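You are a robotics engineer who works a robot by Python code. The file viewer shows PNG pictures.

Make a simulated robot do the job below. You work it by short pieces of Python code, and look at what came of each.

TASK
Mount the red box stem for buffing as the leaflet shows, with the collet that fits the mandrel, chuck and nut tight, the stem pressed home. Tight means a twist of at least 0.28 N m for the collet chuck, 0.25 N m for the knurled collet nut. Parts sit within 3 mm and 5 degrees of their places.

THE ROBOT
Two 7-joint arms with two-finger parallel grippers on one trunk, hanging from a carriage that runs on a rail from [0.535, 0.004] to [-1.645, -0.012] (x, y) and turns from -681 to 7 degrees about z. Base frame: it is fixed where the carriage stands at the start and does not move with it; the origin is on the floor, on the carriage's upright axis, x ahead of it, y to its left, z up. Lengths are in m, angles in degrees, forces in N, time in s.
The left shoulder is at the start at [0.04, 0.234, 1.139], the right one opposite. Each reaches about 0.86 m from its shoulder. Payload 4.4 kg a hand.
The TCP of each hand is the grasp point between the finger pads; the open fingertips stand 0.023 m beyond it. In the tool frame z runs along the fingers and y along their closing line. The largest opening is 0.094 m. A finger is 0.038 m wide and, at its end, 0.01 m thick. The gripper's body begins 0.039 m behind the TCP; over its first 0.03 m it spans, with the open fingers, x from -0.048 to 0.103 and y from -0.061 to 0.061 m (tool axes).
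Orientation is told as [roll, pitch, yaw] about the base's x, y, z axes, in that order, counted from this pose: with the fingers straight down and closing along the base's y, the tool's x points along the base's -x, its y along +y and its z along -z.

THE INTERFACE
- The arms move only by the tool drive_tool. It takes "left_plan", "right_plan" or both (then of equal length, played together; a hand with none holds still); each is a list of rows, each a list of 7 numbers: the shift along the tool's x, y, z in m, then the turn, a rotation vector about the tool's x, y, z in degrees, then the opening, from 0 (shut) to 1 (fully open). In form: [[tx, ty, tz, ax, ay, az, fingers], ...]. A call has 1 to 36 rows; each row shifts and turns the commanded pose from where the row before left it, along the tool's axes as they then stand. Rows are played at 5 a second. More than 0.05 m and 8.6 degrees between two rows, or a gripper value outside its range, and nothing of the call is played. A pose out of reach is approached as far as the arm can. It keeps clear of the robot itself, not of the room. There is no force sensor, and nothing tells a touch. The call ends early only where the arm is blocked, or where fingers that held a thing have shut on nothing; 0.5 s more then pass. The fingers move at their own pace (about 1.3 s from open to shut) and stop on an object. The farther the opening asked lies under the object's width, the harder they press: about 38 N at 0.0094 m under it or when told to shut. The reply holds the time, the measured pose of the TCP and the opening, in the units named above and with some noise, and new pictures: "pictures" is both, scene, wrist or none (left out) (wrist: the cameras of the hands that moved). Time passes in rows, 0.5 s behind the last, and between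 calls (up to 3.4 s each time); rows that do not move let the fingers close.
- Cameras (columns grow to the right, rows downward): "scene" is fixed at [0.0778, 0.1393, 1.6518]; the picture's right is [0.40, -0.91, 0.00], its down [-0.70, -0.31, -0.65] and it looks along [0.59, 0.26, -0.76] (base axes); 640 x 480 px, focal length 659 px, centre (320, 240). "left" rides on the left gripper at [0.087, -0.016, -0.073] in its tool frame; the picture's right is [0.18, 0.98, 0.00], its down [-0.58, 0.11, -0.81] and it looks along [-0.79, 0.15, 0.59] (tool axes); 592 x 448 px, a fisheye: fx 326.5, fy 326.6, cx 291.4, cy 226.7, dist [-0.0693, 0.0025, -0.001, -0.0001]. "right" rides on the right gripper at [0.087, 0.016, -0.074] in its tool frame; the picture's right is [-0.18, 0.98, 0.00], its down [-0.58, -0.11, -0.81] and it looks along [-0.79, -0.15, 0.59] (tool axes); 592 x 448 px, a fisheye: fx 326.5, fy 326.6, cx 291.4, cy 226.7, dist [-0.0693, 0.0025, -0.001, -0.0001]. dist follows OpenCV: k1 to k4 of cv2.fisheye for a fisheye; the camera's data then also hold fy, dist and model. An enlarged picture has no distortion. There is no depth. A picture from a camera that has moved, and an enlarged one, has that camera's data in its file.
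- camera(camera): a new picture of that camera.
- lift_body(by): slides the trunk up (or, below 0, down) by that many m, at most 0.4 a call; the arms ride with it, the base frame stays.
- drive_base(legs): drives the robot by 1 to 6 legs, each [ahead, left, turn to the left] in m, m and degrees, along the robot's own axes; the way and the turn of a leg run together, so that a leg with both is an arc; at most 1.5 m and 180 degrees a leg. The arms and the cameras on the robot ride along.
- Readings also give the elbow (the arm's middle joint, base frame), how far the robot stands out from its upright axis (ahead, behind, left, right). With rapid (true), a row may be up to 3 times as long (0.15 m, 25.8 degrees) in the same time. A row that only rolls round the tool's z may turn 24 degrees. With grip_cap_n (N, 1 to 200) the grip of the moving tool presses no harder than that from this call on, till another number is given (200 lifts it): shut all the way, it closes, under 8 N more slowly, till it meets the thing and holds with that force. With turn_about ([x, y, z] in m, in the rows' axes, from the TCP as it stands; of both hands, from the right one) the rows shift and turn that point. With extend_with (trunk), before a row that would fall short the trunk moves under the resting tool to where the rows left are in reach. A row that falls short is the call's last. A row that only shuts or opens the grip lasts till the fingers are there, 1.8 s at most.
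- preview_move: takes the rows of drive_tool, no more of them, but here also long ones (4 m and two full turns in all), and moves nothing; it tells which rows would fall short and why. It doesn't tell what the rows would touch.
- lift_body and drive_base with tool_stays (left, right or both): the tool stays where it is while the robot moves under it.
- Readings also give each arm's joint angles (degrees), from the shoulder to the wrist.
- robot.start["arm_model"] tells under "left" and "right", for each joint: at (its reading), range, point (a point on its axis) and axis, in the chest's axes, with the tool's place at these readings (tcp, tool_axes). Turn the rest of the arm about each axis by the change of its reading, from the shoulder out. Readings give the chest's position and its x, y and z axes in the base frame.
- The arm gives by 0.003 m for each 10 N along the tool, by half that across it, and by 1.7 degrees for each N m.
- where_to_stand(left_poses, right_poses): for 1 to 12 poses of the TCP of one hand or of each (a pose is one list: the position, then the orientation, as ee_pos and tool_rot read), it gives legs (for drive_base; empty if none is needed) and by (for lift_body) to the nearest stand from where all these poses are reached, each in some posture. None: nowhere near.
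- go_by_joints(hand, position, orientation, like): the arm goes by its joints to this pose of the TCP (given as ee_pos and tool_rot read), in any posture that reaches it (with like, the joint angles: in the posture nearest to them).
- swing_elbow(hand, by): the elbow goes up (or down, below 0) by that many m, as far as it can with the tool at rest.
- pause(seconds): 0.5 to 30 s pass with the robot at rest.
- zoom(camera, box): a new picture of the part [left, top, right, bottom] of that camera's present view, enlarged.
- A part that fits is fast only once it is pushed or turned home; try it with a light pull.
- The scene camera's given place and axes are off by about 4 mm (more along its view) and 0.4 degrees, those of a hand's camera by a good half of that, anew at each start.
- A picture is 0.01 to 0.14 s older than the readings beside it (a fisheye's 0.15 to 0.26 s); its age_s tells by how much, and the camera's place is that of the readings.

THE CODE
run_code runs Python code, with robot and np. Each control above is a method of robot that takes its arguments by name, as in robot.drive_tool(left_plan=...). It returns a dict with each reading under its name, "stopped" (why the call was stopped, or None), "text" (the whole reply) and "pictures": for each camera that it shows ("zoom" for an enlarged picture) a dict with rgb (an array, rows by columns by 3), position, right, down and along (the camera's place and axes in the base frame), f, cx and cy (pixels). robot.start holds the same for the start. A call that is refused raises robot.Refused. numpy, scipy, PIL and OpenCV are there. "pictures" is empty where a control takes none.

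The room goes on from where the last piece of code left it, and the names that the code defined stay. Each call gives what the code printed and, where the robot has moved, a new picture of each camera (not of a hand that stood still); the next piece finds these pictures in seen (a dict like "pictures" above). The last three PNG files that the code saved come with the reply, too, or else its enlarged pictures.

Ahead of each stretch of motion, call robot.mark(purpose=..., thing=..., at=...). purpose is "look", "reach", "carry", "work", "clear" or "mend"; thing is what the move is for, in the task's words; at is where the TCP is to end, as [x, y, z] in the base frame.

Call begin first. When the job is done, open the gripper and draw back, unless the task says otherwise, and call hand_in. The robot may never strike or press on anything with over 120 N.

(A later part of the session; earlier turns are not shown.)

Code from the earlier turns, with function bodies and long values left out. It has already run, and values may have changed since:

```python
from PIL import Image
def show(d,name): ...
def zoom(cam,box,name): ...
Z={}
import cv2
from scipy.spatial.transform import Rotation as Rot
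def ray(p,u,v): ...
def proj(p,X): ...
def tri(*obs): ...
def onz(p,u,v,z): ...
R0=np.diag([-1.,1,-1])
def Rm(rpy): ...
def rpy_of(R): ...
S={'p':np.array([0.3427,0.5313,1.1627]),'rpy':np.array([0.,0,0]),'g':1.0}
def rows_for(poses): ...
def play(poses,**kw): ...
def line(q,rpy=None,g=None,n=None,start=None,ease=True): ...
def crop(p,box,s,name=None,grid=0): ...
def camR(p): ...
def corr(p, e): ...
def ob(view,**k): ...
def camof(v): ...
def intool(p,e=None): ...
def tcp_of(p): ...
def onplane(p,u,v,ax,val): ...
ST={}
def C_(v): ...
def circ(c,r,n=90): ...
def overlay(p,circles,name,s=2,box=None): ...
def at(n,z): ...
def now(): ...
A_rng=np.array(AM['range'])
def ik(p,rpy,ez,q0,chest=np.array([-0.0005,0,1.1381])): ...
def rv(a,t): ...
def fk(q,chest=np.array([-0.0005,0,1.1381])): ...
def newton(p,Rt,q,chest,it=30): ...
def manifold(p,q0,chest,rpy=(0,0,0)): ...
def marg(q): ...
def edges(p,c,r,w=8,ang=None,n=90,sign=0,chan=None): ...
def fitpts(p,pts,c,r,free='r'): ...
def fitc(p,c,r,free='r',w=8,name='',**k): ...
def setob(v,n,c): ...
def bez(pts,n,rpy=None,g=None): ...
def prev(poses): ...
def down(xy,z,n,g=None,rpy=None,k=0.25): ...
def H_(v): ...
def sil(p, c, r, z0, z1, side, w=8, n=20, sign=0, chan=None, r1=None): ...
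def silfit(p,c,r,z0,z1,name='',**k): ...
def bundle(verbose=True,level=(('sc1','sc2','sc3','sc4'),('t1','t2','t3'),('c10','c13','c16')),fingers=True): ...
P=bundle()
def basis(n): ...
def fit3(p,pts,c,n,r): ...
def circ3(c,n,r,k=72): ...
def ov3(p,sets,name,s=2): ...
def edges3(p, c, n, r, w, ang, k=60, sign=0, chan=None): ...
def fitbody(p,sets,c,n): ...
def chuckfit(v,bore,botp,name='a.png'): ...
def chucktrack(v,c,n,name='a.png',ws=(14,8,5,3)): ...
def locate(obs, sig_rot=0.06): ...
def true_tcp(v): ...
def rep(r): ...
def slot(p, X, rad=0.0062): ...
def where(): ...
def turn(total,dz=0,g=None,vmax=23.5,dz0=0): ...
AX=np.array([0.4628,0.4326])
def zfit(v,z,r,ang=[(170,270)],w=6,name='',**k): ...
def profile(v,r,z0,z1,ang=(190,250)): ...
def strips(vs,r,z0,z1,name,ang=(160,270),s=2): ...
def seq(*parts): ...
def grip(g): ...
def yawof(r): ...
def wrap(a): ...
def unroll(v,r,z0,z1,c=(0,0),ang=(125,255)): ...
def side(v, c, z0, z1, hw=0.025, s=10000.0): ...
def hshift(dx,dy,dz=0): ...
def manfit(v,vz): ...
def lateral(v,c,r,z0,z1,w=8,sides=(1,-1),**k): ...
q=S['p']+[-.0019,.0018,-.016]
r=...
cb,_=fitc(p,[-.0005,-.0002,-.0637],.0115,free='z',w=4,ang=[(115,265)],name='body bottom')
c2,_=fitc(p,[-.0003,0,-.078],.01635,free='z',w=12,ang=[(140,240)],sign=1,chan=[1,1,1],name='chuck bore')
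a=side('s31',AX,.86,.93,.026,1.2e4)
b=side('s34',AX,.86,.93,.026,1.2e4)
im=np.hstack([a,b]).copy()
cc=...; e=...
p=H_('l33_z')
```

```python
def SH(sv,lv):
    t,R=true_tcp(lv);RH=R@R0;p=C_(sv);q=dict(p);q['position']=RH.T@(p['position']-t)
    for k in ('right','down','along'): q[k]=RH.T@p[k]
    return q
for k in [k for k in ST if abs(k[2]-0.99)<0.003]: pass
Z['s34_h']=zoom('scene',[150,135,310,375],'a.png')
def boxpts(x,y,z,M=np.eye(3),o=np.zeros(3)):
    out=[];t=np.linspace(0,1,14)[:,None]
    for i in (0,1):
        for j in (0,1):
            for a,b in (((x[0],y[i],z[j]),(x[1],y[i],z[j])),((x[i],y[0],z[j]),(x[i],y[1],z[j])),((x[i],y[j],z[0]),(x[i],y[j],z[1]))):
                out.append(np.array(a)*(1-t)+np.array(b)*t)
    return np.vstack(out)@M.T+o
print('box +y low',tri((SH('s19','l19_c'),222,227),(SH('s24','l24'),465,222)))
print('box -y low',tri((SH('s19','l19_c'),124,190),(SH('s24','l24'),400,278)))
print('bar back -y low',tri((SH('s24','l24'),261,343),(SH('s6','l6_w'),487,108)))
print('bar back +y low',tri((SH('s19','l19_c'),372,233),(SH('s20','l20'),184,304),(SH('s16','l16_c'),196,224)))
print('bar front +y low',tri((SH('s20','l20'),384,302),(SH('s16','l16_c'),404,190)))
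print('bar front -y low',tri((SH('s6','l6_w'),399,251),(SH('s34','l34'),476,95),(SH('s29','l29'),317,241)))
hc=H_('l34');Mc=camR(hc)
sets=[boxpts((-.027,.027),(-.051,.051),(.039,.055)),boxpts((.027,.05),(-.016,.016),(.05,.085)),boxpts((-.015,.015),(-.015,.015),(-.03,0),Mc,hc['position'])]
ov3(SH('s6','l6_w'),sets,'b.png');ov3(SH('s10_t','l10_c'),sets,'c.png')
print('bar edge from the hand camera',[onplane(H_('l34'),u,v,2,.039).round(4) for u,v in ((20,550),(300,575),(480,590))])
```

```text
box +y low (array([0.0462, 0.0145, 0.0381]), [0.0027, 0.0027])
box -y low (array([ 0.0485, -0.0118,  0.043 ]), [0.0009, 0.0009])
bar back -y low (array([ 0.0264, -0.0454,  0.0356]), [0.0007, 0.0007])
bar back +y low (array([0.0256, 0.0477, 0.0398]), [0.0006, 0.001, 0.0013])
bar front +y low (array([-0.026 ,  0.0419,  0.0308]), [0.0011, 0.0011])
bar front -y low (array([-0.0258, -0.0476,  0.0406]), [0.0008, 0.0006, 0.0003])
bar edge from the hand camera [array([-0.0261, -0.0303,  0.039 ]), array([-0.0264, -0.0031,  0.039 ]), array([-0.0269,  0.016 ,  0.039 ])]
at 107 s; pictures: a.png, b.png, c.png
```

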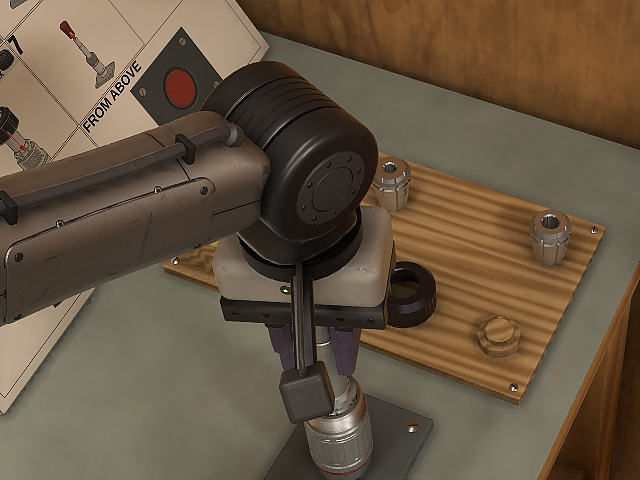

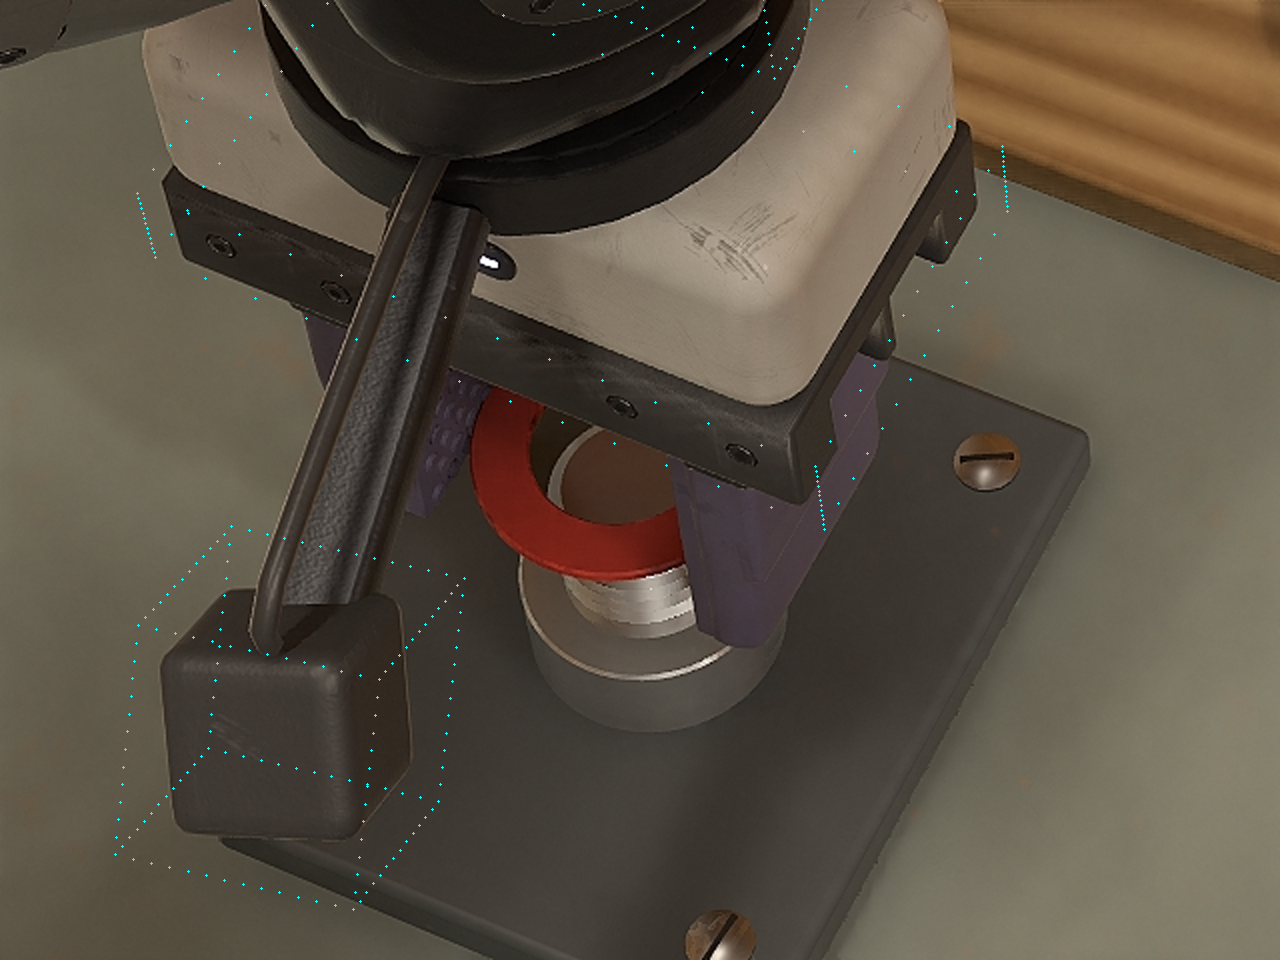

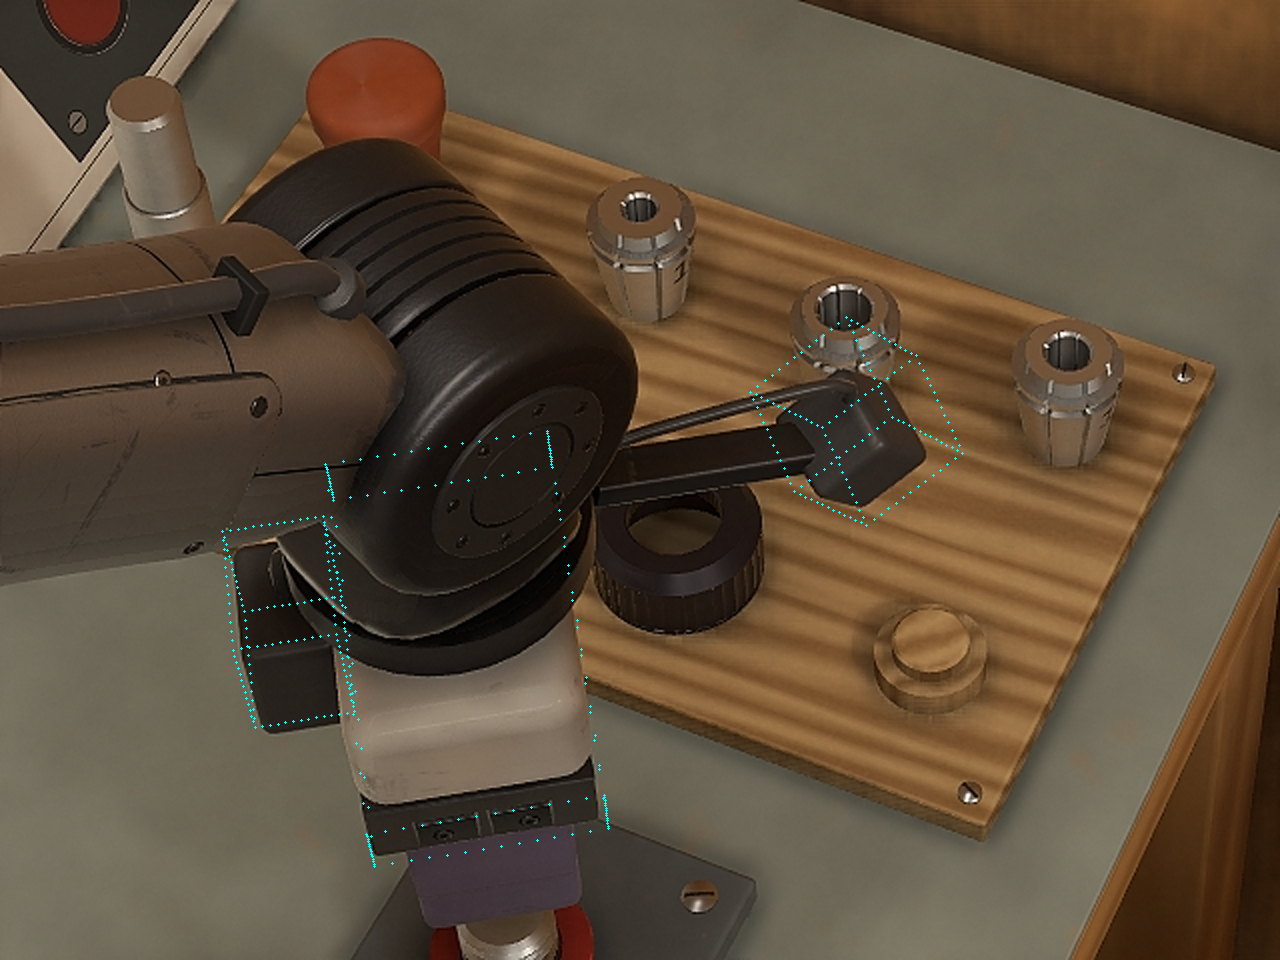

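```python
def nutpose(N,psi,th,off):
    # N: world point on the nut's axis; off: that point in tool axes
    R=Rm([0,th,psi]);return np.array(N)-R@np.array(off),np.array([0,th,psi],float)
def step_ik(p,Rt,q,chest,lim=A_rng):
    q=q.copy()
    for _ in range(25):
        t,R,pts,axs=fk(q,chest);J=np.r_[np.cross(axs,t-pts).T,axs.T]
        e=np.r_[p-t,Rot.from_matrix(Rt@R.T).as_rotvec()]
        if np.abs(e).max()<1e-4: return q,True
        free=np.ones(7)
        for _ in range(3):
            Jf=J*free;dq=Jf.T@np.linalg.solve(Jf@Jf.T+1e-5*np.eye(6),e);dq*=min(1,0.15/np.abs(dq).max());qn=q+np.degrees(dq)
            bad=((qn<lim[:,0])&(q<=lim[:,0]+1e-6))|((qn>lim[:,1])&(q>=lim[:,1]-1e-6))
            if not bad.any():break
            free[bad]=0
        q=np.clip(qn,lim[:,0],lim[:,1])
    return q,False
Nn=np.r_[AX,0.892];rng=np.random.default_rng(0)
def orbit(th,off,chest,psi0,q0,show=False):
    p,rpy=nutpose(Nn,psi0,th,off);q,ok=step_ik(p,Rm(rpy),q0,chest)
    if not ok: q,ok=step_ik(p,Rm(rpy),q,chest)
    if not ok: return None
    lims=[];tr={psi0:q}
    for sg in (1,-1):
        qq=q.copy();psi=psi0
        while abs(psi-psi0)<400:
            p,rpy=nutpose(Nn,psi+sg*10,th,off);qn,ok=step_ik(p,Rm(rpy),qq,chest)
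            if not ok:break
            qq=qn;psi+=sg*10;tr[psi]=qq
        lims.append((psi,qq.round(0).astype(int).tolist()))
    if show:
        for k in sorted(tr)[::-2]: print('    ',k,tr[k].round(0),fk(tr[k],chest)[2][3].round(2),fk(tr[k],chest)[2][5].round(2))
    return lims
for chest in ([.109,0,.979],[.109,0,1.1],[.109,0,1.2],[0.05,0,1.05],[0,0,1.1]):
    print(chest)
    for nm,th,off,psi0,q0 in [('cam side A',42,(-.0066,0,.023),-70,[-30,125,10,125,100,-60,-30]),('cam side A wristflip',42,(-.0066,0,.023),-220,[0,110,0,125,-90,40,0]),('cam side B',42,(-.0066,0,.023),-70,[110,60,-100,125,90,-80,-30]),('cam side B wristflip',42,(-.0066,0,.023),-220,[110,70,-110,125,-90,40,0]),('back side A',-50,(.0115,0,.023),-40,[0,110,0,125,90,-40,0])]:
        print('  ',nm,orbit(th,off,np.array(chest),psi0,np.array(q0,float)))
```

```text
[0.109, 0, 0.979]
   cam side A [(170, [11, 144, -39, 140, 164, 1, 137]), (-110, [-11, 138, 2, 142, 77, -74, -42])]
   cam side A wristflip [(-180, [8, 147, -37, 143, 7, -10, -55]), (-390, [139, 60, -144, 112, -65, 115, -170])]
   cam side B [(170, [10, 145, -39, 140, 130, 2, 172]), (-110, [148, 73, -142, 142, 70, -109, -53])]
   cam side B wristflip [(-180, [116, 107, -99, 143, -107, 73, 39]), (-390, [139, 60, -144, 112, -65, 115, -170])]
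   back side A [(-10, [10, 144, -43, 142, 124, 12, -5]), (-160, [136, 67, -144, 99, 140, -115, -134])]
[0.109, 0, 1.1]
   cam side A [(180, [-14, 132, -36, 143, 164, 31, 137]), (-120, [-35, 142, -5, 144, 47, -65, -20])]
   cam side A wristflip [(-180, [-25, 144, -36, 143, -35, -38, -17]), (-400, [104, 66, -119, 116, -86, 115, -172])]
   cam side B [(160, [165, 141, -140, 137, 67, -91, 172]), (-120, [111, 80, -128, 144, 43, -101, -56])]
   cam side B wristflip [(-180, [110, 109, -120, 143, -131, 55, 45]), (-400, [108, 65, -124, 116, -85, 113, -172])]
   back side A [(-10, [-7, 127, -43, 141, 141, 29, -36]), (-220, [111, 61, -131, 113, 98, -115, -171])]
[0.109, 0, 1.2]
code77:13: RuntimeWarning: divide by zero encountered in scalar divide
  Jf=J*free;dq=Jf.T@np.linalg.solve(Jf@Jf.T+1e-5*np.eye(6),e);dq*=min(1,0.15/np.abs(dq).max());qn=q+np.degrees(dq)
   cam side A [(190, [-45, 127, -20, 138, 164, 52, 145]), (-300, [-59, 147, -21, 98, -161, -59, 5])]
   cam side A wristflip [(-170, [110, 100, -145, 138, -164, 52, 78]), (-400, [76, 65, -101, 110, -98, 112, -172])]
   cam side B [(150, [110, 107, -137, 127, 73, -30, 172]), (-390, [-62, 138, 15, 107, -68, 74, -172])]
   cam side B wristflip [(-170, [112, 100, -147, 138, -164, 52, 77]), (-400, [103, 58, -137, 110, -89, 96, -171])]
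   back side A [(10, [-34, 108, -22, 138, 164, 55, -55]), (-220, [82, 61, -110, 107, 85, -115, -171])]
[0.05, 0, 1.05]
   cam side A [(180, [-16, 143, -27, 136, 164, 21, 151]), (-380, [-52, 131, 30, 98, -60, 101, -172])]
   cam side A wristflip [(-60, [114, 59, -124, 112, -92, 115, 168]), (-380, [113, 59, -125, 97, -70, 115, -165])]
   cam side B [(140, [122, 101, -121, 122, 100, -54, 159]), (-200, [124, 103, -122, 130, 78, -54, -168])]
   cam side B wristflip [(-60, [114, 59, -124, 112, -92, 115, 168]), (-380, [113, 59, -125, 97, -70, 115, -165])]
   back side A [(0, [-20, 147, -30, 138, 147, 35, -12]), (-200, [118, 52, -137, 94, 116, -115, -168])]
[0, 0, 1.1]
   cam side A [(180, [-31, 142, -18, 127, 164, 25, 153]), (-370, [-64, 137, 32, 81, -55, 98, -172])]
   cam side A wristflip [(-50, [99, 54, -113, 96, -93, 115, 170]), (-380, [98, 53, -114, 84, -76, 115, -170])]
   cam side B [(140, [102, 91, -113, 114, 102, -40, 155]), (-200, [119, 92, -130, 122, 72, -40, -164])]
   cam side B wristflip [(-50, [99, 54, -113, 96, -94, 115, 170]), (-380, [101, 53, -118, 84, -75, 113, -171])]
   back side A [(130, [105, 49, -125, 94, 91, -115, 170]), (-190, [103, 48, -127, 77, 117, -115, -167])]
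at 107 s; pictures: none, as the robot has not moved
```

```python
for v in ('s_w','l1_w'):
    silfit(C_(v),P['nut'],.025,.813,.826,v,w=6)
zn=P['nut'][2]
overlay(C_('l1_w'),[(P['nut'],.0138),(P['nut'],.0215),(at('nut',zn-.0035),.025),(at('nut',zn-.0235),.025)],'a.png',4,[370,180,570,390])
CH=np.array([.1086,0,.979])
HP=np.vstack([boxpts((-.026,.026),(-.048,.048),(.039,.09)),boxpts((.026,.049),(-.016,.016),(.042,.085)),boxpts((-.012,.012),(-.012,.012),(-.024,0),Mc,hc['position']),np.linspace(hc['position']+[0,0,.015],[-.03,0,.1],10)])
def handpts(p,rpy,g):
    w=g*.047;F=np.vstack([boxpts((-.019,.019),(s*w,s*(w+.014)),(-.023,.039)) for s in (1,-1)])
    RH=Rm(rpy)@R0;return HP@RH.T+p,F@RH.T+p
OBST={'mandrel':(AX,.0115,.90,1.003),'chuck':(AX,.022,.80,.878),'c10':(P['c10'][:2],.017,.8,.848),'c13':(P['c13'][:2],.017,.8,.848),'peg':(np.array([.600,.3736]),.017,.8,.824),'stem':(np.array([.685,.599]),.021,.8,.872),'block':(np.array([.598,.608]),.043,.8,.847)}
def dcyl(X,o):
    dr=np.maximum(np.linalg.norm(X[:,:2]-o[0],axis=1)-o[1],0);dz=np.maximum(np.maximum(o[2]-X[:,2],X[:,2]-o[3]),0);return np.hypot(dr,dz).min()
def check(poses,q,gmin=0,every=3):
    q=np.array(q,float)
    for i,(p,rpy,g) in enumerate(poses):
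        q,ok=step_ik(p,Rm(rpy),q,CH);B,F=handpts(p,rpy,max(g,gmin));_,_,pts,axs=fk(q,CH)
        fa=dcyl(np.linspace(pts[3],pts[5],30),OBST['mandrel'])-.045;wr=dcyl(np.linspace(pts[5]-.03*axs[5],pts[5]+.03*axs[5],5),OBST['mandrel'])-.05
        db=min((dcyl(B,o),n) for n,o in OBST.items());df=min((dcyl(F,o),n) for n,o in OBST.items())
        if i%every==0 or i==len(poses)-1 or not ok: print(i,ok,p.round(3),np.round(rpy),q.round(0),'body %.0f %s fing %.0f %s fore %.0f wrist %.0f zmin %.4f'%(db[0]*1e3,db[1],df[0]*1e3,df[1],fa*1e3,wr*1e3,F[:,2].min()))
    return q
TH=44;OFF=(-.009,0,.023)
def NP(N,psi): return nutpose(N,psi,TH,OFF)[0]
def arc(N0,N1,psi0,psi1,g,vmax=8.4):
    a=abs(psi1-psi0);n=2
    while True:
        w=np.ones(n)
        if n>2: w[0]=w[-1]=.35
        if n>5: w[1]=w[-2]=.75
        if (a*w/w.sum()).max()<=vmax:break
        n+=1
    return [(*nutpose(np.array(N0)+(np.array(N1)-N0)*k,psi0+(psi1-psi0)*k,TH,OFF),g) for k in np.cumsum(w)/w.sum()]
Ng=np.array([.6039,.4552,.8175]);pg=NP(Ng,115)
part1=lambda:seq(lambda:[(S['p']+[0,0,.005],S['rpy'],0.0)],lambda:grip(.5),lambda:line([S['p'][0],S['p'][1],1.04],n=5))
part2=lambda:bez([[.49,.436,1.065],[pg[0],pg[1],1.07],pg+[0,0,.14],pg+[0,0,.028]],22,rpy=[0,TH,115],g=.78)
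Nh=np.r_[AX,1.003+.009+.012];ph=NP(Nh,140)
part3=lambda:seq(lambda:line(pg,n=4),lambda:bez([pg+[0,0,.15],pg+[0,0,.27],ph+[.02,0,.06],ph+[0,0,.04],ph],18,rpy=[0,TH,140],g=0.53))
part4=lambda:seq(lambda:line(NP(np.r_[AX,.894],140),n=12),lambda:arc(np.r_[AX,.894],np.r_[AX,.889],140,-100,.53))
ps=seq(part1,part2,part3,part4)
check(ps,r['left_joint angles'])
sub=ps[::3]+[ps[-1]];print(len(sub));print(robot.preview_move(left_plan=rows_for(sub))['text'])
```

```text
s_w axis at given r [0.6055 0.4565] | at given dist [0.6037 0.4554] r 24.92 mad mm [np.float64(0.194), np.float64(0.066)]
l1_w axis at given r [0.6032 0.4552] | at given dist [0.6039 0.4552] r 25.08 mad mm [np.float64(0.075), np.float64(0.076)]
0 True [0.461 0.435 0.97 ] [ 0.  0. 20.] [  5. 130.  -6. 121. 126. -72.  41.] body 15 mandrel fing 0 mandrel fore 84 wrist 79 zmin 0.9470
3 True [0.461 0.435 0.994] [ 0.  0. 20.] [  6. 131.  -4. 119. 128. -75.  40.] body 33 mandrel fing 10 mandrel fore 108 wrist 103 zmin 0.9712
6 True [0.461 0.435 1.04 ] [ 0.  0. 20.] [  8. 133.  -1. 115. 132. -80.  37.] body 77 mandrel fing 17 mandrel fore 154 wrist 149 zmin 1.0170
9 True [0.467 0.435 1.044] [ 0.  2. 24.] [  6. 134.  -0. 112. 135. -81.  40.] body 82 mandrel fing 31 mandrel fore 158 wrist 153 zmin 1.0206
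12 True [0.492 0.439 1.052] [ 0.  8. 36.] [ -1. 137.   1. 104. 142. -84.  46.] body 91 mandrel fing 32 mandrel fore 168 wrist 163 zmin 1.0270
15 True [0.535 0.448 1.049] [ 0. 16. 54.] [-12. 139.   2.  92. 152. -87.  55.] body 95 mandrel fing 35 mandrel fore 172 wrist 175 zmin 1.0217
18 True [0.575 0.458 1.018] [ 0. 25. 74.] [-21. 138.   1.  84. 163. -84.  66.] body 86 mandrel fing 47 mandrel fore 151 wrist 169 zmin 0.9891
21 True [0.595 0.463 0.961] [ 0. 34. 93.] [-25. 128.   5.  86. 164. -73.  82.] body 78 mandrel fing 72 mandrel fore 113 wrist 137 zmin 0.9313
24 True [0.6   0.464 0.903] [  0.  41. 107.] [-26. 121.   4.  91. 164. -59.  90.] body 66 block fing 46 c10 fore 86 wrist 102 zmin 0.8730
27 True [0.6   0.464 0.871] [  0.  44. 115.] [-27. 117.   3.  94. 164. -51.  92.] body 41 block fing 37 c10 fore 79 wrist 88 zmin 0.8408
30 True [0.6   0.464 0.854] [  0.  44. 115.] [-29. 116.   4.  94. 164. -49.  92.] body 31 block fing 37 c10 fore 78 wrist 88 zmin 0.8246
33 True [0.6   0.464 0.846] [  0.  44. 115.] [-30. 115.   5.  95. 164. -49.  91.] body 26 block fing 40 peg fore 78 wrist 88 zmin 0.8162
36 True [0.598 0.463 0.923] [  0.  44. 118.] [-18. 119.   0.  95. 164. -53.  99.] body 75 mandrel fing 68 c10 fore 88 wrist 91 zmin 0.8929
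39 True [0.574 0.459 1.032] [  0.  44. 123.] [ -2. 124.  -4.  97. 164. -58. 112.] body 62 mandrel fing 63 mandrel fore 140 wrist 137 zmin 1.0021
42 True [0.512 0.447 1.085] [  0.  44. 130.] [ 16. 129. -14. 106. 164. -58. 121.] body 89 mandrel fing 54 mandrel fore 174 wrist 165 zmin 1.0557
45 True [0.465 0.44  1.076] [  0.  44. 136.] [ 28. 133. -24. 116. 163. -53. 125.] body 89 mandrel fing 44 mandrel fore 171 wrist 162 zmin 1.0461
48 True [0.456 0.439 1.053] [  0.  44. 139.] [ 30. 135. -29. 121. 162. -47. 126.] body 74 mandrel fing 25 mandrel fore 155 wrist 147 zmin 1.0229
51 True [0.456 0.439 1.045] [  0.  44. 140.] [ 30. 135. -30. 122. 162. -45. 127.] body 68 mandrel fing 19 mandrel fore 148 wrist 141 zmin 1.0148
54 True [0.456 0.439 1.014] [  0.  44. 140.] [ 29. 133. -33. 124. 160. -41. 125.] body 49 mandrel fing 13 mandrel fore 124 wrist 119 zmin 0.9846
57 True [0.456 0.439 0.965] [  0.  44. 140.] [ 28. 130. -38. 127. 157. -34. 123.] body 11 mandrel fing 13 mandrel fore 91 wrist 84 zmin 0.9352
60 True [0.456 0.439 0.926] [  0.  44. 140.] [ 27. 128. -42. 129. 154. -29. 121.] body 7 mandrel fing 13 mandrel fore 72 wrist 59 zmin 0.8958
63 True [0.456 0.439 0.917] [  0.  44. 137.] [ 27. 126. -43. 128. 153. -31. 118.] body 7 mandrel fing 10 chuck fore 70 wrist 55 zmin 0.8870
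66 True [0.459 0.441 0.916] [  0.  44. 115.] [ 29. 116. -39. 119. 151. -53. 105.] body 7 mandrel fing 9 chuck fore 69 wrist 53 zmin 0.8865
69 True [0.463 0.442 0.916] [ 0. 44. 90.] [ 24. 105. -27. 111. 146. -76.  95.] body 7 mandrel fing 9 chuck fore 69 wrist 52 zmin 0.8860
72 True [0.467 0.441 0.915] [ 0. 44. 65.] [  27.   79.   -9.  104.  131. -110.   98.] body 7 mandrel fing 8 chuck fore 63 wrist 52 zmin 0.8855
75 True [0.47  0.439 0.915] [ 0. 44. 41.] [  94.   80.  -86.  101.  134. -115.   74.] body 7 mandrel fing 8 chuck fore 47 wrist 52 zmin 0.8850
78 True [0.472 0.435 0.914] [ 0. 44. 16.] [ 134.   69. -137.  102.  133. -115.   46.] body 7 mandrel fing 8 chuck fore 27 wrist 56 zmin 0.8845
81 True [0.472 0.431 0.914] [ 0. 44. -9.] [ 138.   61. -146.  106.  125. -115.   24.] body 7 mandrel fing 7 chuck fore 14 wrist 61 zmin 0.8840
84 True [0.471 0.427 0.913] [  0.  44. -33.] [ 140.   58. -146.  113.  114. -115.    7.] body 7 mandrel fing 7 chuck fore 13 wrist 64 zmin 0.8834
87 True [0.468 0.425 0.913] [  0.  44. -58.] [ 141.   58. -145.  123.  100. -114.   -9.] body 7 mandrel fing 6 chuck fore 17 wrist 63 zmin 0.8829
90 True [0.464 0.423 0.912] [  0.  44. -83.] [ 144.   62. -145.  132.   85. -112.  -27.] body 7 mandrel fing 6 chuck fore 30 wrist 60 zmin 0.8824
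93 True [0.461 0.423 0.912] [   0.   44. -100.] [ 148.   67. -146.  139.   75. -109.  -41.] body 7 mandrel fing 6 chuck fore 43 wrist 56 zmin 0.8821
33
every row is in reach
at 107 s; pictures: scene, a.png
```

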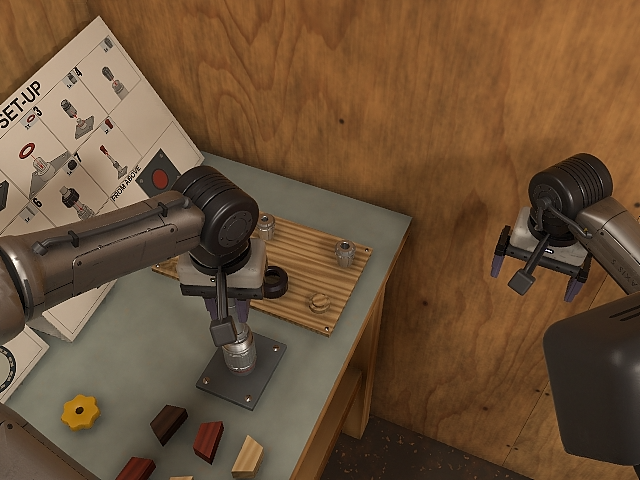

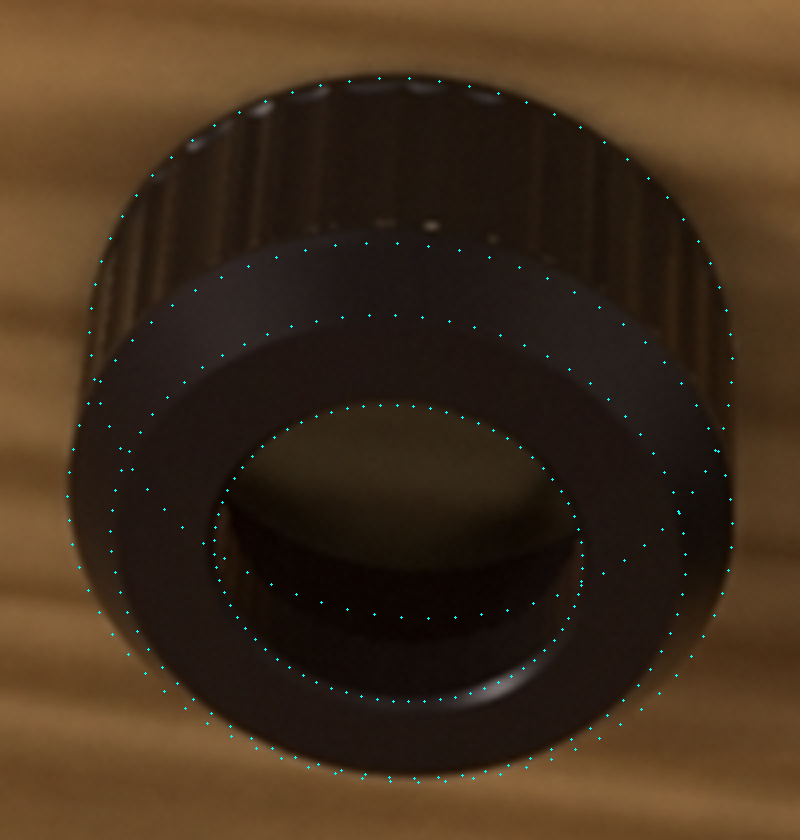

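```python
q=np.array([-3.0,121.6,-6.5,125.7,112.1,-65.2,144.9])
for y in np.arange(115,-186,-5): q,ok=step_ik(np.array([.463,.433,.878]),Rm([0,0,y]),q,CH)
print('model',q.round(0),'real [-5.7, 98.2, 11.4, 125.9, 99.9, -89.7, -148.0]')
q=np.array([-1.3,102.8,12.4,124.1,106.6,-91.7,-96.2])
for k in np.linspace(0,1,30): q,ok=step_ik(np.array([.462,.434,.925])*(1-k)+k*np.array([.682,.438,.8588]),Rm([0,0,-132+62*k]),q,CH)
print('model',q.round(0),'real [-49.5, 137.0, 25.1, 81.2, 126.9, -65.1, -57.0]')
def simorb(chest,q0,psis):
    q=np.array(q0,float);out=[]
    for psi in psis:
        p,rpy=nutpose(Nn,psi,TH,OFF);q,ok=step_ik(p,Rm(rpy),q,chest)
        if not ok: q,ok=step_ik(p,Rm(rpy),q,chest)
        if not ok: break
        pts=fk(q,chest)[2];out.append((psi,q.copy(),dcyl(np.linspace(pts[3],pts[5],30),OBST['mandrel'])-.045,pts[3]))
    return out
for chest in ([.109,0,1.1],[.109,0,1.15],[.109,0,1.2],[.109,0,1.25],[.04,0,1.12],[.04,0,1.18]):
    o=simorb(np.array(chest),[0,128,-30,125,155,-20,125],np.arange(150,-400,-5));print(chest,'to',o[-1][0])
    for i in range(0,len(o)-1,7): print('   ',o[i][0],o[i][1].round(0),'rate',round(np.abs(o[i+1][1]-o[i][1]).max()/5,1),'fore',round(o[i][2]*1e3),o[i][3].round(2))
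```

```text
model [  -6.   98.   12.  126.  100.  -90. -148.] real [-5.7, 98.2, 11.4, 125.9, 99.9, -89.7, -148.0]
model [-50. 136.  26.  81. 126. -66. -57.] real [-49.5, 137.0, 25.1, 81.2, 126.9, -65.1, -57.0]
[0.109, 0, 1.1] to -115
    150 [ 10. 119. -49. 133. 150.  -2. 118.] rate 1.2 fore 69 [0.14 0.57 1.26]
    115 [ 24. 107. -51. 119. 145. -40.  97.] rate 1.0 fore 69 [0.13 0.6  1.19]
    80 [ 25.  93. -39. 107. 134. -76.  84.] rate 1.1 fore 69 [0.17 0.61 1.11]
    45 [  34.   76.  -35.  101.  120. -110.   72.] rate 0.8 fore 51 [0.23 0.59 1.03]
    10 [  84.   73.  -94.  102.  115. -115.   43.] rate 1.1 fore 27 [0.29 0.58 1.08]
    -25 [ 104.   66. -119.  110.  103. -115.   18.] rate 0.6 fore 17 [0.32 0.57 1.13]
    -60 [ 108.   65. -124.  123.   83. -115.   -4.] rate 0.7 fore 20 [0.33 0.56 1.14]
    -95 [ 112.   70. -129.  137.   60. -110.  -30.] rate 0.9 fore 38 [0.3  0.58 1.14]
[0.109, 0, 1.15] to -135
    150 [  5. 113. -49. 130. 146.   3. 116.] rate 1.3 fore 69 [0.16 0.59 1.27]
    115 [ 24. 102. -55. 117. 142. -37.  95.] rate 1.0 fore 69 [0.14 0.61 1.21]
    80 [ 27.  90. -46. 105. 131. -73.  81.] rate 1.0 fore 69 [0.18 0.61 1.14]
    45 [  35.   76.  -44.   99.  117. -104.   66.] rate 0.7 fore 54 [0.23 0.59 1.07]
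    10 [  63.   71.  -75.  100.  108. -115.   42.] rate 1.4 fore 26 [0.29 0.58 1.09]
    -25 [  86.   67. -105.  108.   96. -115.   18.] rate 0.6 fore 18 [0.32 0.57 1.13]
    -60 [  92.   66. -114.  120.   76. -115.   -4.] rate 0.7 fore 21 [0.33 0.56 1.14]
    -95 [  95.   70. -120.  134.   52. -110.  -29.] rate 0.8 fore 39 [0.3  0.58 1.15]
    -130 [  98.   82. -126.  143.   27.  -93.  -61.] rate 1.0 fore 66 [0.22 0.6  1.14]
[0.109, 0, 1.2] to -395
    150 [ -3. 106. -46. 127. 143.   6. 115.] rate 1.3 fore 69 [0.17 0.6  1.28]
    115 [ 24.  97. -60. 113. 139. -34.  92.] rate 1.0 fore 69 [0.16 0.61 1.22]
    80 [ 29.  86. -54. 102. 129. -69.  77.] rate 0.9 fore 69 [0.19 0.61 1.16]
    45 [ 37.  74. -53.  95. 115. -98.  61.] rate 0.7 fore 56 [0.24 0.59 1.11]
    10 [  48.   67.  -62.   96.  101. -115.   40.] rate 1.2 fore 26 [0.28 0.57 1.1 ]
    -25 [  70.   65.  -92.  104.   89. -115.   17.] rate 0.6 fore 19 [0.32 0.56 1.14]
    -60 [  75.   65. -102.  117.   69. -115.   -5.] rate 0.7 fore 22 [0.33 0.56 1.15]
    -95 [  78.   69. -110.  130.   45. -109.  -29.] rate 0.7 fore 41 [0.3  0.57 1.16]
    -130 [  79.   80. -117.  139.   20.  -91.  -57.] rate 0.8 fore 66 [0.24 0.6  1.17]
    -165 [  80.   94. -119.  139.    9.  -56.  -87.] rate 1.1 fore 69 [0.15 0.61 1.19]
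    -200 [  68.  101. -106.  130.   34.  -19. -138.] rate 2.8 fore 69 [0.11 0.61 1.21]
    -235 [ -35.  122.  -28.  117.   49.   27. -161.] rate 0.8 fore 69 [0.28 0.56 1.34]
    -270 [ -50.  135.  -21.  105.   28.   50. -161.] rate 0.5 fore 69 [0.36 0.51 1.34]
    -305 [ -59.  144.  -16.   96.   10.   61. -171.] rate 0.7 fore 68 [0.42 0.46 1.33]
    -340 [ -61.  144.   -4.   95.  -21.   66. -172.] rate 0.9 fore 66 [0.43 0.45 1.32]
    -375 [ -62.  142.    9.  102.  -53.   71. -172.] rate 1.0 fore 65 [0.43 0.46 1.31]
[0.109, 0, 1.25] to -305
    150 [-14.  99. -38. 122. 141.   8. 113.] rate 1.9 fore 69 [0.18 0.61 1.28]
    115 [ 23.  92. -64. 109. 139. -32.  88.] rate 1.0 fore 69 [0.17 0.61 1.24]
    80 [ 30.  82. -59.  97. 127. -66.  74.] rate 0.9 fore 69 [0.2  0.6  1.19]
    45 [ 38.  72. -60.  91. 113. -94.  57.] rate 0.6 fore 59 [0.25 0.58 1.15]
    10 [  45.   65.  -64.   92.   97. -111.   37.] rate 0.6 fore 31 [0.29 0.56 1.13]
    -25 [  55.   62.  -80.  100.   81. -115.   15.] rate 0.6 fore 20 [0.32 0.55 1.14]
    -60 [  60.   63.  -91.  112.   61. -114.   -7.] rate 0.6 fore 24 [0.32 0.55 1.15]
    -95 [  62.   67. -100.  125.   38. -107.  -30.] rate 0.7 fore 44 [0.3  0.57 1.16]
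    -130 [  63.   76. -108.  133.   14.  -88.  -54.] rate 0.8 fore 67 [0.25 0.59 1.19]
    -165 [  63.   88. -112.  133.   -2.  -55.  -77.] rate 1.1 fore 69 [0.18 0.61 1.22]
    -200 [  61.   95. -107.  125.    6.  -16. -112.] rate 2.4 fore 69 [0.14 0.61 1.24]
    -235 [ -46.  115.  -18.  112.   47.   24. -162.] rate 0.9 fore 69 [0.28 0.58 1.33]
    -270 [ -60.  131.  -14.  100.   28.   47. -163.] rate 0.5 fore 69 [0.37 0.52 1.34]
[0.04, 0, 1.12] to -380
    150 [-13. 116. -25. 123. 150.  -1. 122.] rate 1.2 fore 69 [0.14 0.58 1.26]
    115 [-11.  99. -12. 108. 140. -43. 103.] rate 1.9 fore 69 [0.12 0.61 1.17]
    80 [-48. 109.  20.  95. 151. -68.  70.] rate 0.8 fore 69 [0.2  0.58 1.19]
    45 [-59. 121.  26.  86. 147. -85.  44.] rate 0.7 fore 59 [0.27 0.55 1.2 ]
    10 [-63. 130.  29.  86. 134. -94.  23.] rate 0.6 fore 45 [0.32 0.51 1.21]
    -25 [-61. 135.  29.  94. 116. -95.   4.] rate 0.6 fore 44 [0.34 0.49 1.23]
    -60 [-58. 137.  27. 108.  95. -90. -10.] rate 0.7 fore 53 [0.33 0.48 1.25]
    -95 [-52. 135.  21. 123.  70. -83. -24.] rate 0.8 fore 63 [0.31 0.49 1.26]
    -130 [-43. 128.  10. 134.  42. -72. -41.] rate 0.8 fore 69 [0.26 0.53 1.27]
    -165 [-26. 120. -10. 136.  18. -46. -64.] rate 1.0 fore 69 [0.19 0.56 1.27]
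    -200 [-14. 118. -25. 127.  -2. -10. -77.] rate 1.1 fore 69 [0.15 0.57 1.27]
    -235 [-16. 112. -19. 113. -15.  27. -91.] rate 1.0 fore 69 [0.15 0.58 1.24]
    -270 [ -38.  112.    5.   98.  -21.   58. -110.] rate 0.7 fore 69 [0.19 0.58 1.21]
    -305 [ -54.  122.   17.   88.  -25.   79. -133.] rate 0.6 fore 64 [0.27 0.55 1.22]
    -340 [ -60.  132.   21.   85.  -37.   90. -155.] rate 0.6 fore 50 [0.32 0.51 1.23]
    -375 [ -61.  136.   26.   91.  -57.   93. -172.] rate 1.4 fore 45 [0.34 0.49 1.23]
[0.04, 0, 1.18] to -385
    150 [-26. 110. -17. 120. 147.   3. 120.] rate 1.3 fore 69 [0.16 0.59 1.27]
    115 [-41.  97.  11. 105. 141. -38.  97.] rate 1.3 fore 69 [0.14 0.61 1.2 ]
    80 [-62. 111.  25.  91. 153. -62.  63.] rate 0.7 fore 69 [0.22 0.58 1.22]
    45 [-66. 127.  21.  83. 153. -78.  36.] rate 0.8 fore 63 [0.3  0.53 1.25]
    10 [-66. 141.  13.  82. 146. -81.  12.] rate 0.5 fore 57 [0.36 0.46 1.27]
    -25 [-64. 147.  14.  91. 126. -78.  -2.] rate 0.8 fore 60 [0.38 0.43 1.29]
    -60 [-62. 147.  16. 105.  99. -75.  -8.] rate 0.8 fore 65 [0.38 0.43 1.3 ]
    -95 [-58. 147.  11. 120.  70. -69. -13.] rate 0.9 fore 68 [0.37 0.43 1.32]
    -130 [-54. 143.   2. 130.  34. -62. -20.] rate 1.1 fore 69 [0.34 0.46 1.33]
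    -165 [-46. 135. -11. 132.  -4. -49. -31.] rate 1.1 fore 69 [0.29 0.5  1.34]
    -200 [-34. 120. -18. 123. -42. -19. -37.] rate 1.3 fore 69 [0.21 0.56 1.31]
    -235 [ -6.  91. -20. 109. -54.  34. -64.] rate 1.4 fore 69 [0.11 0.61 1.17]
    -270 [ 14.  72. -21.  95. -64.  79. -85.] rate 1.0 fore 69 [0.14 0.59 1.07]
    -305 [  32.   61.  -31.   84.  -73.  110. -108.] rate 0.7 fore 52 [0.21 0.56 1.03]
    -340 [  61.   61.  -71.   81.  -74.  115. -137.] rate 1.2 fore 27 [0.26 0.55 1.09]
    -375 [  79.   58.  -97.   88.  -83.  115. -163.] rate 0.7 fore 18 [0.3  0.54 1.13]
at 107 s; pictures: none, as the robot has not moved
```

```python
def run(poses,q,chest):
    q=np.array(q,float);ok_all=True
    for p,rpy,g in poses:
        q,ok=step_ik(p,Rm(rpy),q,chest);ok_all&=ok
    return q,ok_all
for z in (1.05,1.1,1.14,1.18,1.22):
    chest=np.array([.1086,0,z]);p,rpy=nutpose(Nn,130,TH,OFF)
    m=[q for q in manifold(p,np.array([0,128,-30,125,155,-20,125.]),chest,rpy) if marg(q)>0 and q[1]>95]
    m.sort(key=lambda q:q[0])
    print('chest z',z)
    for q0 in m[:len(m)*2//3:max(1,len(m)//9)]:
        o=simorb(chest,q0,np.arange(130,-400,-10));Q=np.array([a[1] for a in o])
        print('   q0',q0.round(0),'ez',o[0][3][2].round(2),'to',o[-1][0],'J6min',Q[:,5].min().round(),'J1',Q[:,0].min().round(),Q[:,0].max().round(),'J2',Q[:,1].min().round(),Q[:,1].max().round(),'J4max',Q[:,3].max().round(),'rate',(np.abs(np.diff(Q,axis=0)).max()/10).round(1),'fore',round(min(a[2] for a in o)*1e3))
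```

```text
chest z 1.05
   q0 [ 16. 121. -45. 126. 161. -27.  98.] ez 1.22 to -110 J6min -102.0 J1 -45.0 16.0 J2 96.0 127.0 J4max 143.0 rate 2.0 fore 35
   q0 [ 22. 118. -48. 126. 152. -29. 106.] ez 1.2 to -110 J6min -115.0 J1 19.0 131.0 J2 63.0 118.0 J4max 143.0 rate 3.1 fore 16
   q0 [ 33. 114. -53. 126. 140. -33. 117.] ez 1.17 to -110 J6min -115.0 J1 33.0 131.0 J2 63.0 114.0 J4max 143.0 rate 3.1 fore 16
   q0 [ 45. 111. -61. 126. 131. -37. 125.] ez 1.14 to -110 J6min -115.0 J1 45.0 131.0 J2 63.0 111.0 J4max 143.0 rate 2.5 fore 16
   q0 [ 59. 109. -70. 126. 125. -42. 131.] ez 1.11 to -110 J6min -115.0 J1 59.0 131.0 J2 63.0 109.0 J4max 143.0 rate 2.5 fore 16
   q0 [ 74. 108. -81. 126. 120. -46. 135.] ez 1.08 to -110 J6min -115.0 J1 74.0 131.0 J2 63.0 108.0 J4max 143.0 rate 1.9 fore 16
   q0 [ 89. 107. -93. 126. 116. -51. 138.] ez 1.05 to -110 J6min -115.0 J1 89.0 131.0 J2 63.0 107.0 J4max 143.0 rate 1.5 fore 16
chest z 1.1
   q0 [ 11. 116. -46. 125. 162. -22.  91.] ez 1.24 to -110 J6min -115.0 J1 -4.0 114.0 J2 65.0 116.0 J4max 142.0 rate 2.3 fore 17
   q0 [ 19. 113. -51. 125. 150. -24. 103.] ez 1.22 to -110 J6min -115.0 J1 19.0 114.0 J2 65.0 113.0 J4max 142.0 rate 2.3 fore 17
   q0 [ 27. 111. -55. 125. 141. -26. 111.] ez 1.2 to -110 J6min -115.0 J1 27.0 114.0 J2 65.0 111.0 J4max 142.0 rate 2.2 fore 17
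   q0 [ 39. 108. -64. 125. 132. -30. 119.] ez 1.18 to -110 J6min -115.0 J1 39.0 114.0 J2 65.0 108.0 J4max 142.0 rate 2.0 fore 17
   q0 [ 53. 107. -74. 125. 125. -34. 125.] ez 1.15 to -110 J6min -115.0 J1 53.0 114.0 J2 65.0 107.0 J4max 142.0 rate 1.7 fore 17
   q0 [ 68. 106. -85. 125. 120. -38. 129.] ez 1.13 to -110 J6min -115.0 J1 68.0 114.0 J2 65.0 106.0 J4max 142.0 rate 1.2 fore 17
   q0 [ 82. 106. -97. 125. 115. -42. 132.] ez 1.11 to -110 J6min -115.0 J1 82.0 114.0 J2 65.0 106.0 J4max 142.0 rate 1.3 fore 17
chest z 1.14
   q0 [  6. 112. -46. 123. 164. -19.  86.] ez 1.26 to -130 J6min -115.0 J1 -14.0 101.0 J2 66.0 112.0 J4max 144.0 rate 1.9 fore 18
   q0 [ 14. 109. -51. 123. 151. -20.  98.] ez 1.24 to -130 J6min -115.0 J1 14.0 101.0 J2 66.0 109.0 J4max 144.0 rate 1.9 fore 18
   q0 [ 21. 107. -56. 123. 143. -22. 105.] ez 1.23 to -130 J6min -115.0 J1 21.0 101.0 J2 66.0 107.0 J4max 144.0 rate 1.9 fore 18
   q0 [ 33. 105. -65. 123. 133. -25. 114.] ez 1.21 to -130 J6min -115.0 J1 33.0 101.0 J2 66.0 105.0 J4max 144.0 rate 1.7 fore 18
   q0 [ 47. 104. -75. 123. 126. -28. 120.] ez 1.19 to -130 J6min -115.0 J1 47.0 101.0 J2 66.0 104.0 J4max 144.0 rate 1.3 fore 18
   q0 [ 62. 104. -87. 123. 121. -32. 124.] ez 1.17 to -130 J6min -115.0 J1 62.0 101.0 J2 66.0 104.0 J4max 144.0 rate 1.3 fore 18
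   q0 [ 76. 104. -99. 123. 116. -35. 127.] ez 1.15 to -130 J6min -115.0 J1 76.0 101.0 J2 66.0 104.0 J4max 144.0 rate 1.3 fore 18
chest z 1.18
   q0 [  1. 107. -45. 121. 162. -16.  84.] ez 1.27 to -390 J6min -115.0 J1 -60.0 87.0 J2 65.0 146.0 J4max 142.0 rate 5.8 fore 19
   q0 [ 10. 104. -51. 121. 150. -18.  95.] ez 1.25 to -390 J6min -115.0 J1 -60.0 87.0 J2 65.0 146.0 J4max 142.0 rate 5.8 fore 19
   q0 [ 18. 103. -57. 121. 142. -19. 102.] ez 1.24 to -390 J6min -115.0 J1 -60.0 87.0 J2 65.0 146.0 J4max 142.0 rate 5.8 fore 19
   q0 [ 31. 102. -68. 121. 134. -22. 109.] ez 1.23 to -390 J6min -115.0 J1 -60.0 87.0 J2 65.0 146.0 J4max 142.0 rate 5.8 fore 19
   q0 [ 45. 101. -79. 121. 127. -24. 115.] ez 1.21 to -390 J6min -115.0 J1 -60.0 87.0 J2 65.0 146.0 J4max 142.0 rate 5.8 fore 19
   q0 [ 59. 101. -91. 121. 122. -26. 119.] ez 1.2 to -390 J6min -115.0 J1 -60.0 87.0 J2 65.0 146.0 J4max 142.0 rate 5.8 fore 19
   q0 [  74.  101. -104.  121.  118.  -29.  122.] ez 1.18 to -390 J6min -113.0 J1 -60.0 93.0 J2 65.0 146.0 J4max 142.0 rate 5.8 fore 23
chest z 1.22
   q0 [ -7. 102. -40. 117. 163. -14.  80.] ez 1.27 to -380 J6min -115.0 J1 -66.0 73.0 J2 63.0 144.0 J4max 138.0 rate 6.6 fore 20
   q0 [  3. 100. -48. 117. 151. -16.  90.] ez 1.26 to -380 J6min -115.0 J1 -66.0 74.0 J2 64.0 144.0 J4max 138.0 rate 6.7 fore 20
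   q0 [ 12.  99. -55. 117. 144. -17.  96.] ez 1.25 to -380 J6min -115.0 J1 -66.0 73.0 J2 64.0 144.0 J4max 138.0 rate 6.6 fore 20
   q0 [ 25.  98. -67. 117. 137. -18. 102.] ez 1.24 to -380 J6min -115.0 J1 -66.0 74.0 J2 64.0 144.0 J4max 138.0 rate 6.7 fore 20
   q0 [ 39.  97. -79. 117. 132. -20. 107.] ez 1.24 to -380 J6min -115.0 J1 -66.0 74.0 J2 64.0 144.0 J4max 138.0 rate 6.7 fore 20
   q0 [ 53.  97. -92. 117. 128. -21. 111.] ez 1.23 to -380 J6min -114.0 J1 -66.0 76.0 J2 64.0 144.0 J4max 138.0 rate 6.9 fore 22
   q0 [  68.   97. -105.  117.  124.  -23.  114.] ez 1.22 to -380 J6min -108.0 J1 -66.0 93.0 J2 62.0 144.0 J4max 138.0 rate 8.3 fore 30
at 107 s; pictures: none, as the robot has not moved
```

```python
def goodrange(chest,q0,psi0):
    tr={psi0:q0}
    for sg in (1,-1):
        q=q0.copy();psi=psi0
        while abs(psi-psi0)<420:
            p,rpy=nutpose(Nn,psi+sg*10,TH,OFF);qn,ok=step_ik(p,Rm(rpy),q,chest)
            if not ok or abs(qn[5])>100 or np.abs(qn-q).max()>18: break
            q=qn;psi+=sg*10;tr[psi]=q
    return tr
RES={}
for x in (.1086,.08,.05):
  for z in (.979,1.06,1.12,1.16,1.2,1.24):
    chest=np.array([x,0,z]);p,rpy=nutpose(Nn,-30,TH,OFF)
    m=[q for q in manifold(p,np.array([-55,135,25,105,110,-90,5.]),chest,rpy) if marg(q)>0 and q[1]>95];m.sort(key=lambda q:-q[1]);s=''
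    for q0 in m[:8:2]:
        tr=goodrange(chest,q0,-30);RES[(x,z,round(q0[1]))]=tr;s+=' | J2 %d J6 %d: %d..%d'%(round(q0[1]),q0[5],max(tr),min(tr))
    print(x,z,s)
```

```text
0.1086 0.979  | J2 147 J6 -89: 170..-110 | J2 142 J6 -94: 170..-110 | J2 136 J6 -99: 170..-110 | J2 131 J6 -104: -30..-30
0.1086 1.06  | J2 147 J6 -79: 170..-110 | J2 141 J6 -84: 170..-110 | J2 136 J6 -89: 170..-110 | J2 131 J6 -95: 170..-110
0.1086 1.12  | J2 145 J6 -75: 180..-120 | J2 140 J6 -80: 180..-120 | J2 135 J6 -85: 180..-120 | J2 130 J6 -90: 70..-120
0.1086 1.16  | J2 146 J6 -70: 180..-200 | J2 141 J6 -75: 180..-200 | J2 136 J6 -81: 180..-200 | J2 132 J6 -86: 190..-210
0.1086 1.2  | J2 145 J6 -69: 180..-300 | J2 140 J6 -74: 180..-300 | J2 135 J6 -79: 90..-300 | J2 133 J6 -81: 140..-210
0.1086 1.24 
0.08 0.979  | J2 147 J6 -92: 170..-140 | J2 142 J6 -97: 170..-140 | J2 137 J6 -101: -30..-30 | J2 132 J6 -106: -30..-30
0.08 1.06  | J2 146 J6 -83: 180..-130 | J2 141 J6 -87: 180..-130 | J2 137 J6 -92: 180..-130 | J2 132 J6 -97: 180..-130
0.08 1.12  | J2 145 J6 -79: 180..-300 | J2 140 J6 -83: 180..-290 | J2 135 J6 -88: 180..-290 | J2 133 J6 -91: 90..-290
0.08 1.16  | J2 146 J6 -75: 180..-210 | J2 141 J6 -79: 180..-210 | J2 136 J6 -84: 180..-210 | J2 134 J6 -87: 90..-300
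0.08 1.2  | J2 147 J6 -71: 180..-210 | J2 142 J6 -76: 180..-210
0.08 1.24 
0.05 0.979  | J2 147 J6 -95: 170..-190 | J2 142 J6 -99: -30..-180 | J2 137 J6 -104: -30..-30 | J2 135 J6 -106: -30..-30
0.05 1.06  | J2 146 J6 -86: 180..-370 | J2 142 J6 -91: 180..-370 | J2 137 J6 -95: 180..-370 | J2 135 J6 -98: 180..-370
0.05 1.12  | J2 145 J6 -82: 180..-250 | J2 140 J6 -87: 180..-250 | J2 136 J6 -92: 180..-380 | J2 134 J6 -94: 100..-380
0.05 1.16  | J2 145 J6 -79: 180..-290 | J2 141 J6 -83: 180..-290 | J2 137 J6 -88: 180..-290 | J2 135 J6 -90: 180..-240
0.05 1.2 
0.05 1.24
at 107 s; pictures: none, as the robot has not moved
```

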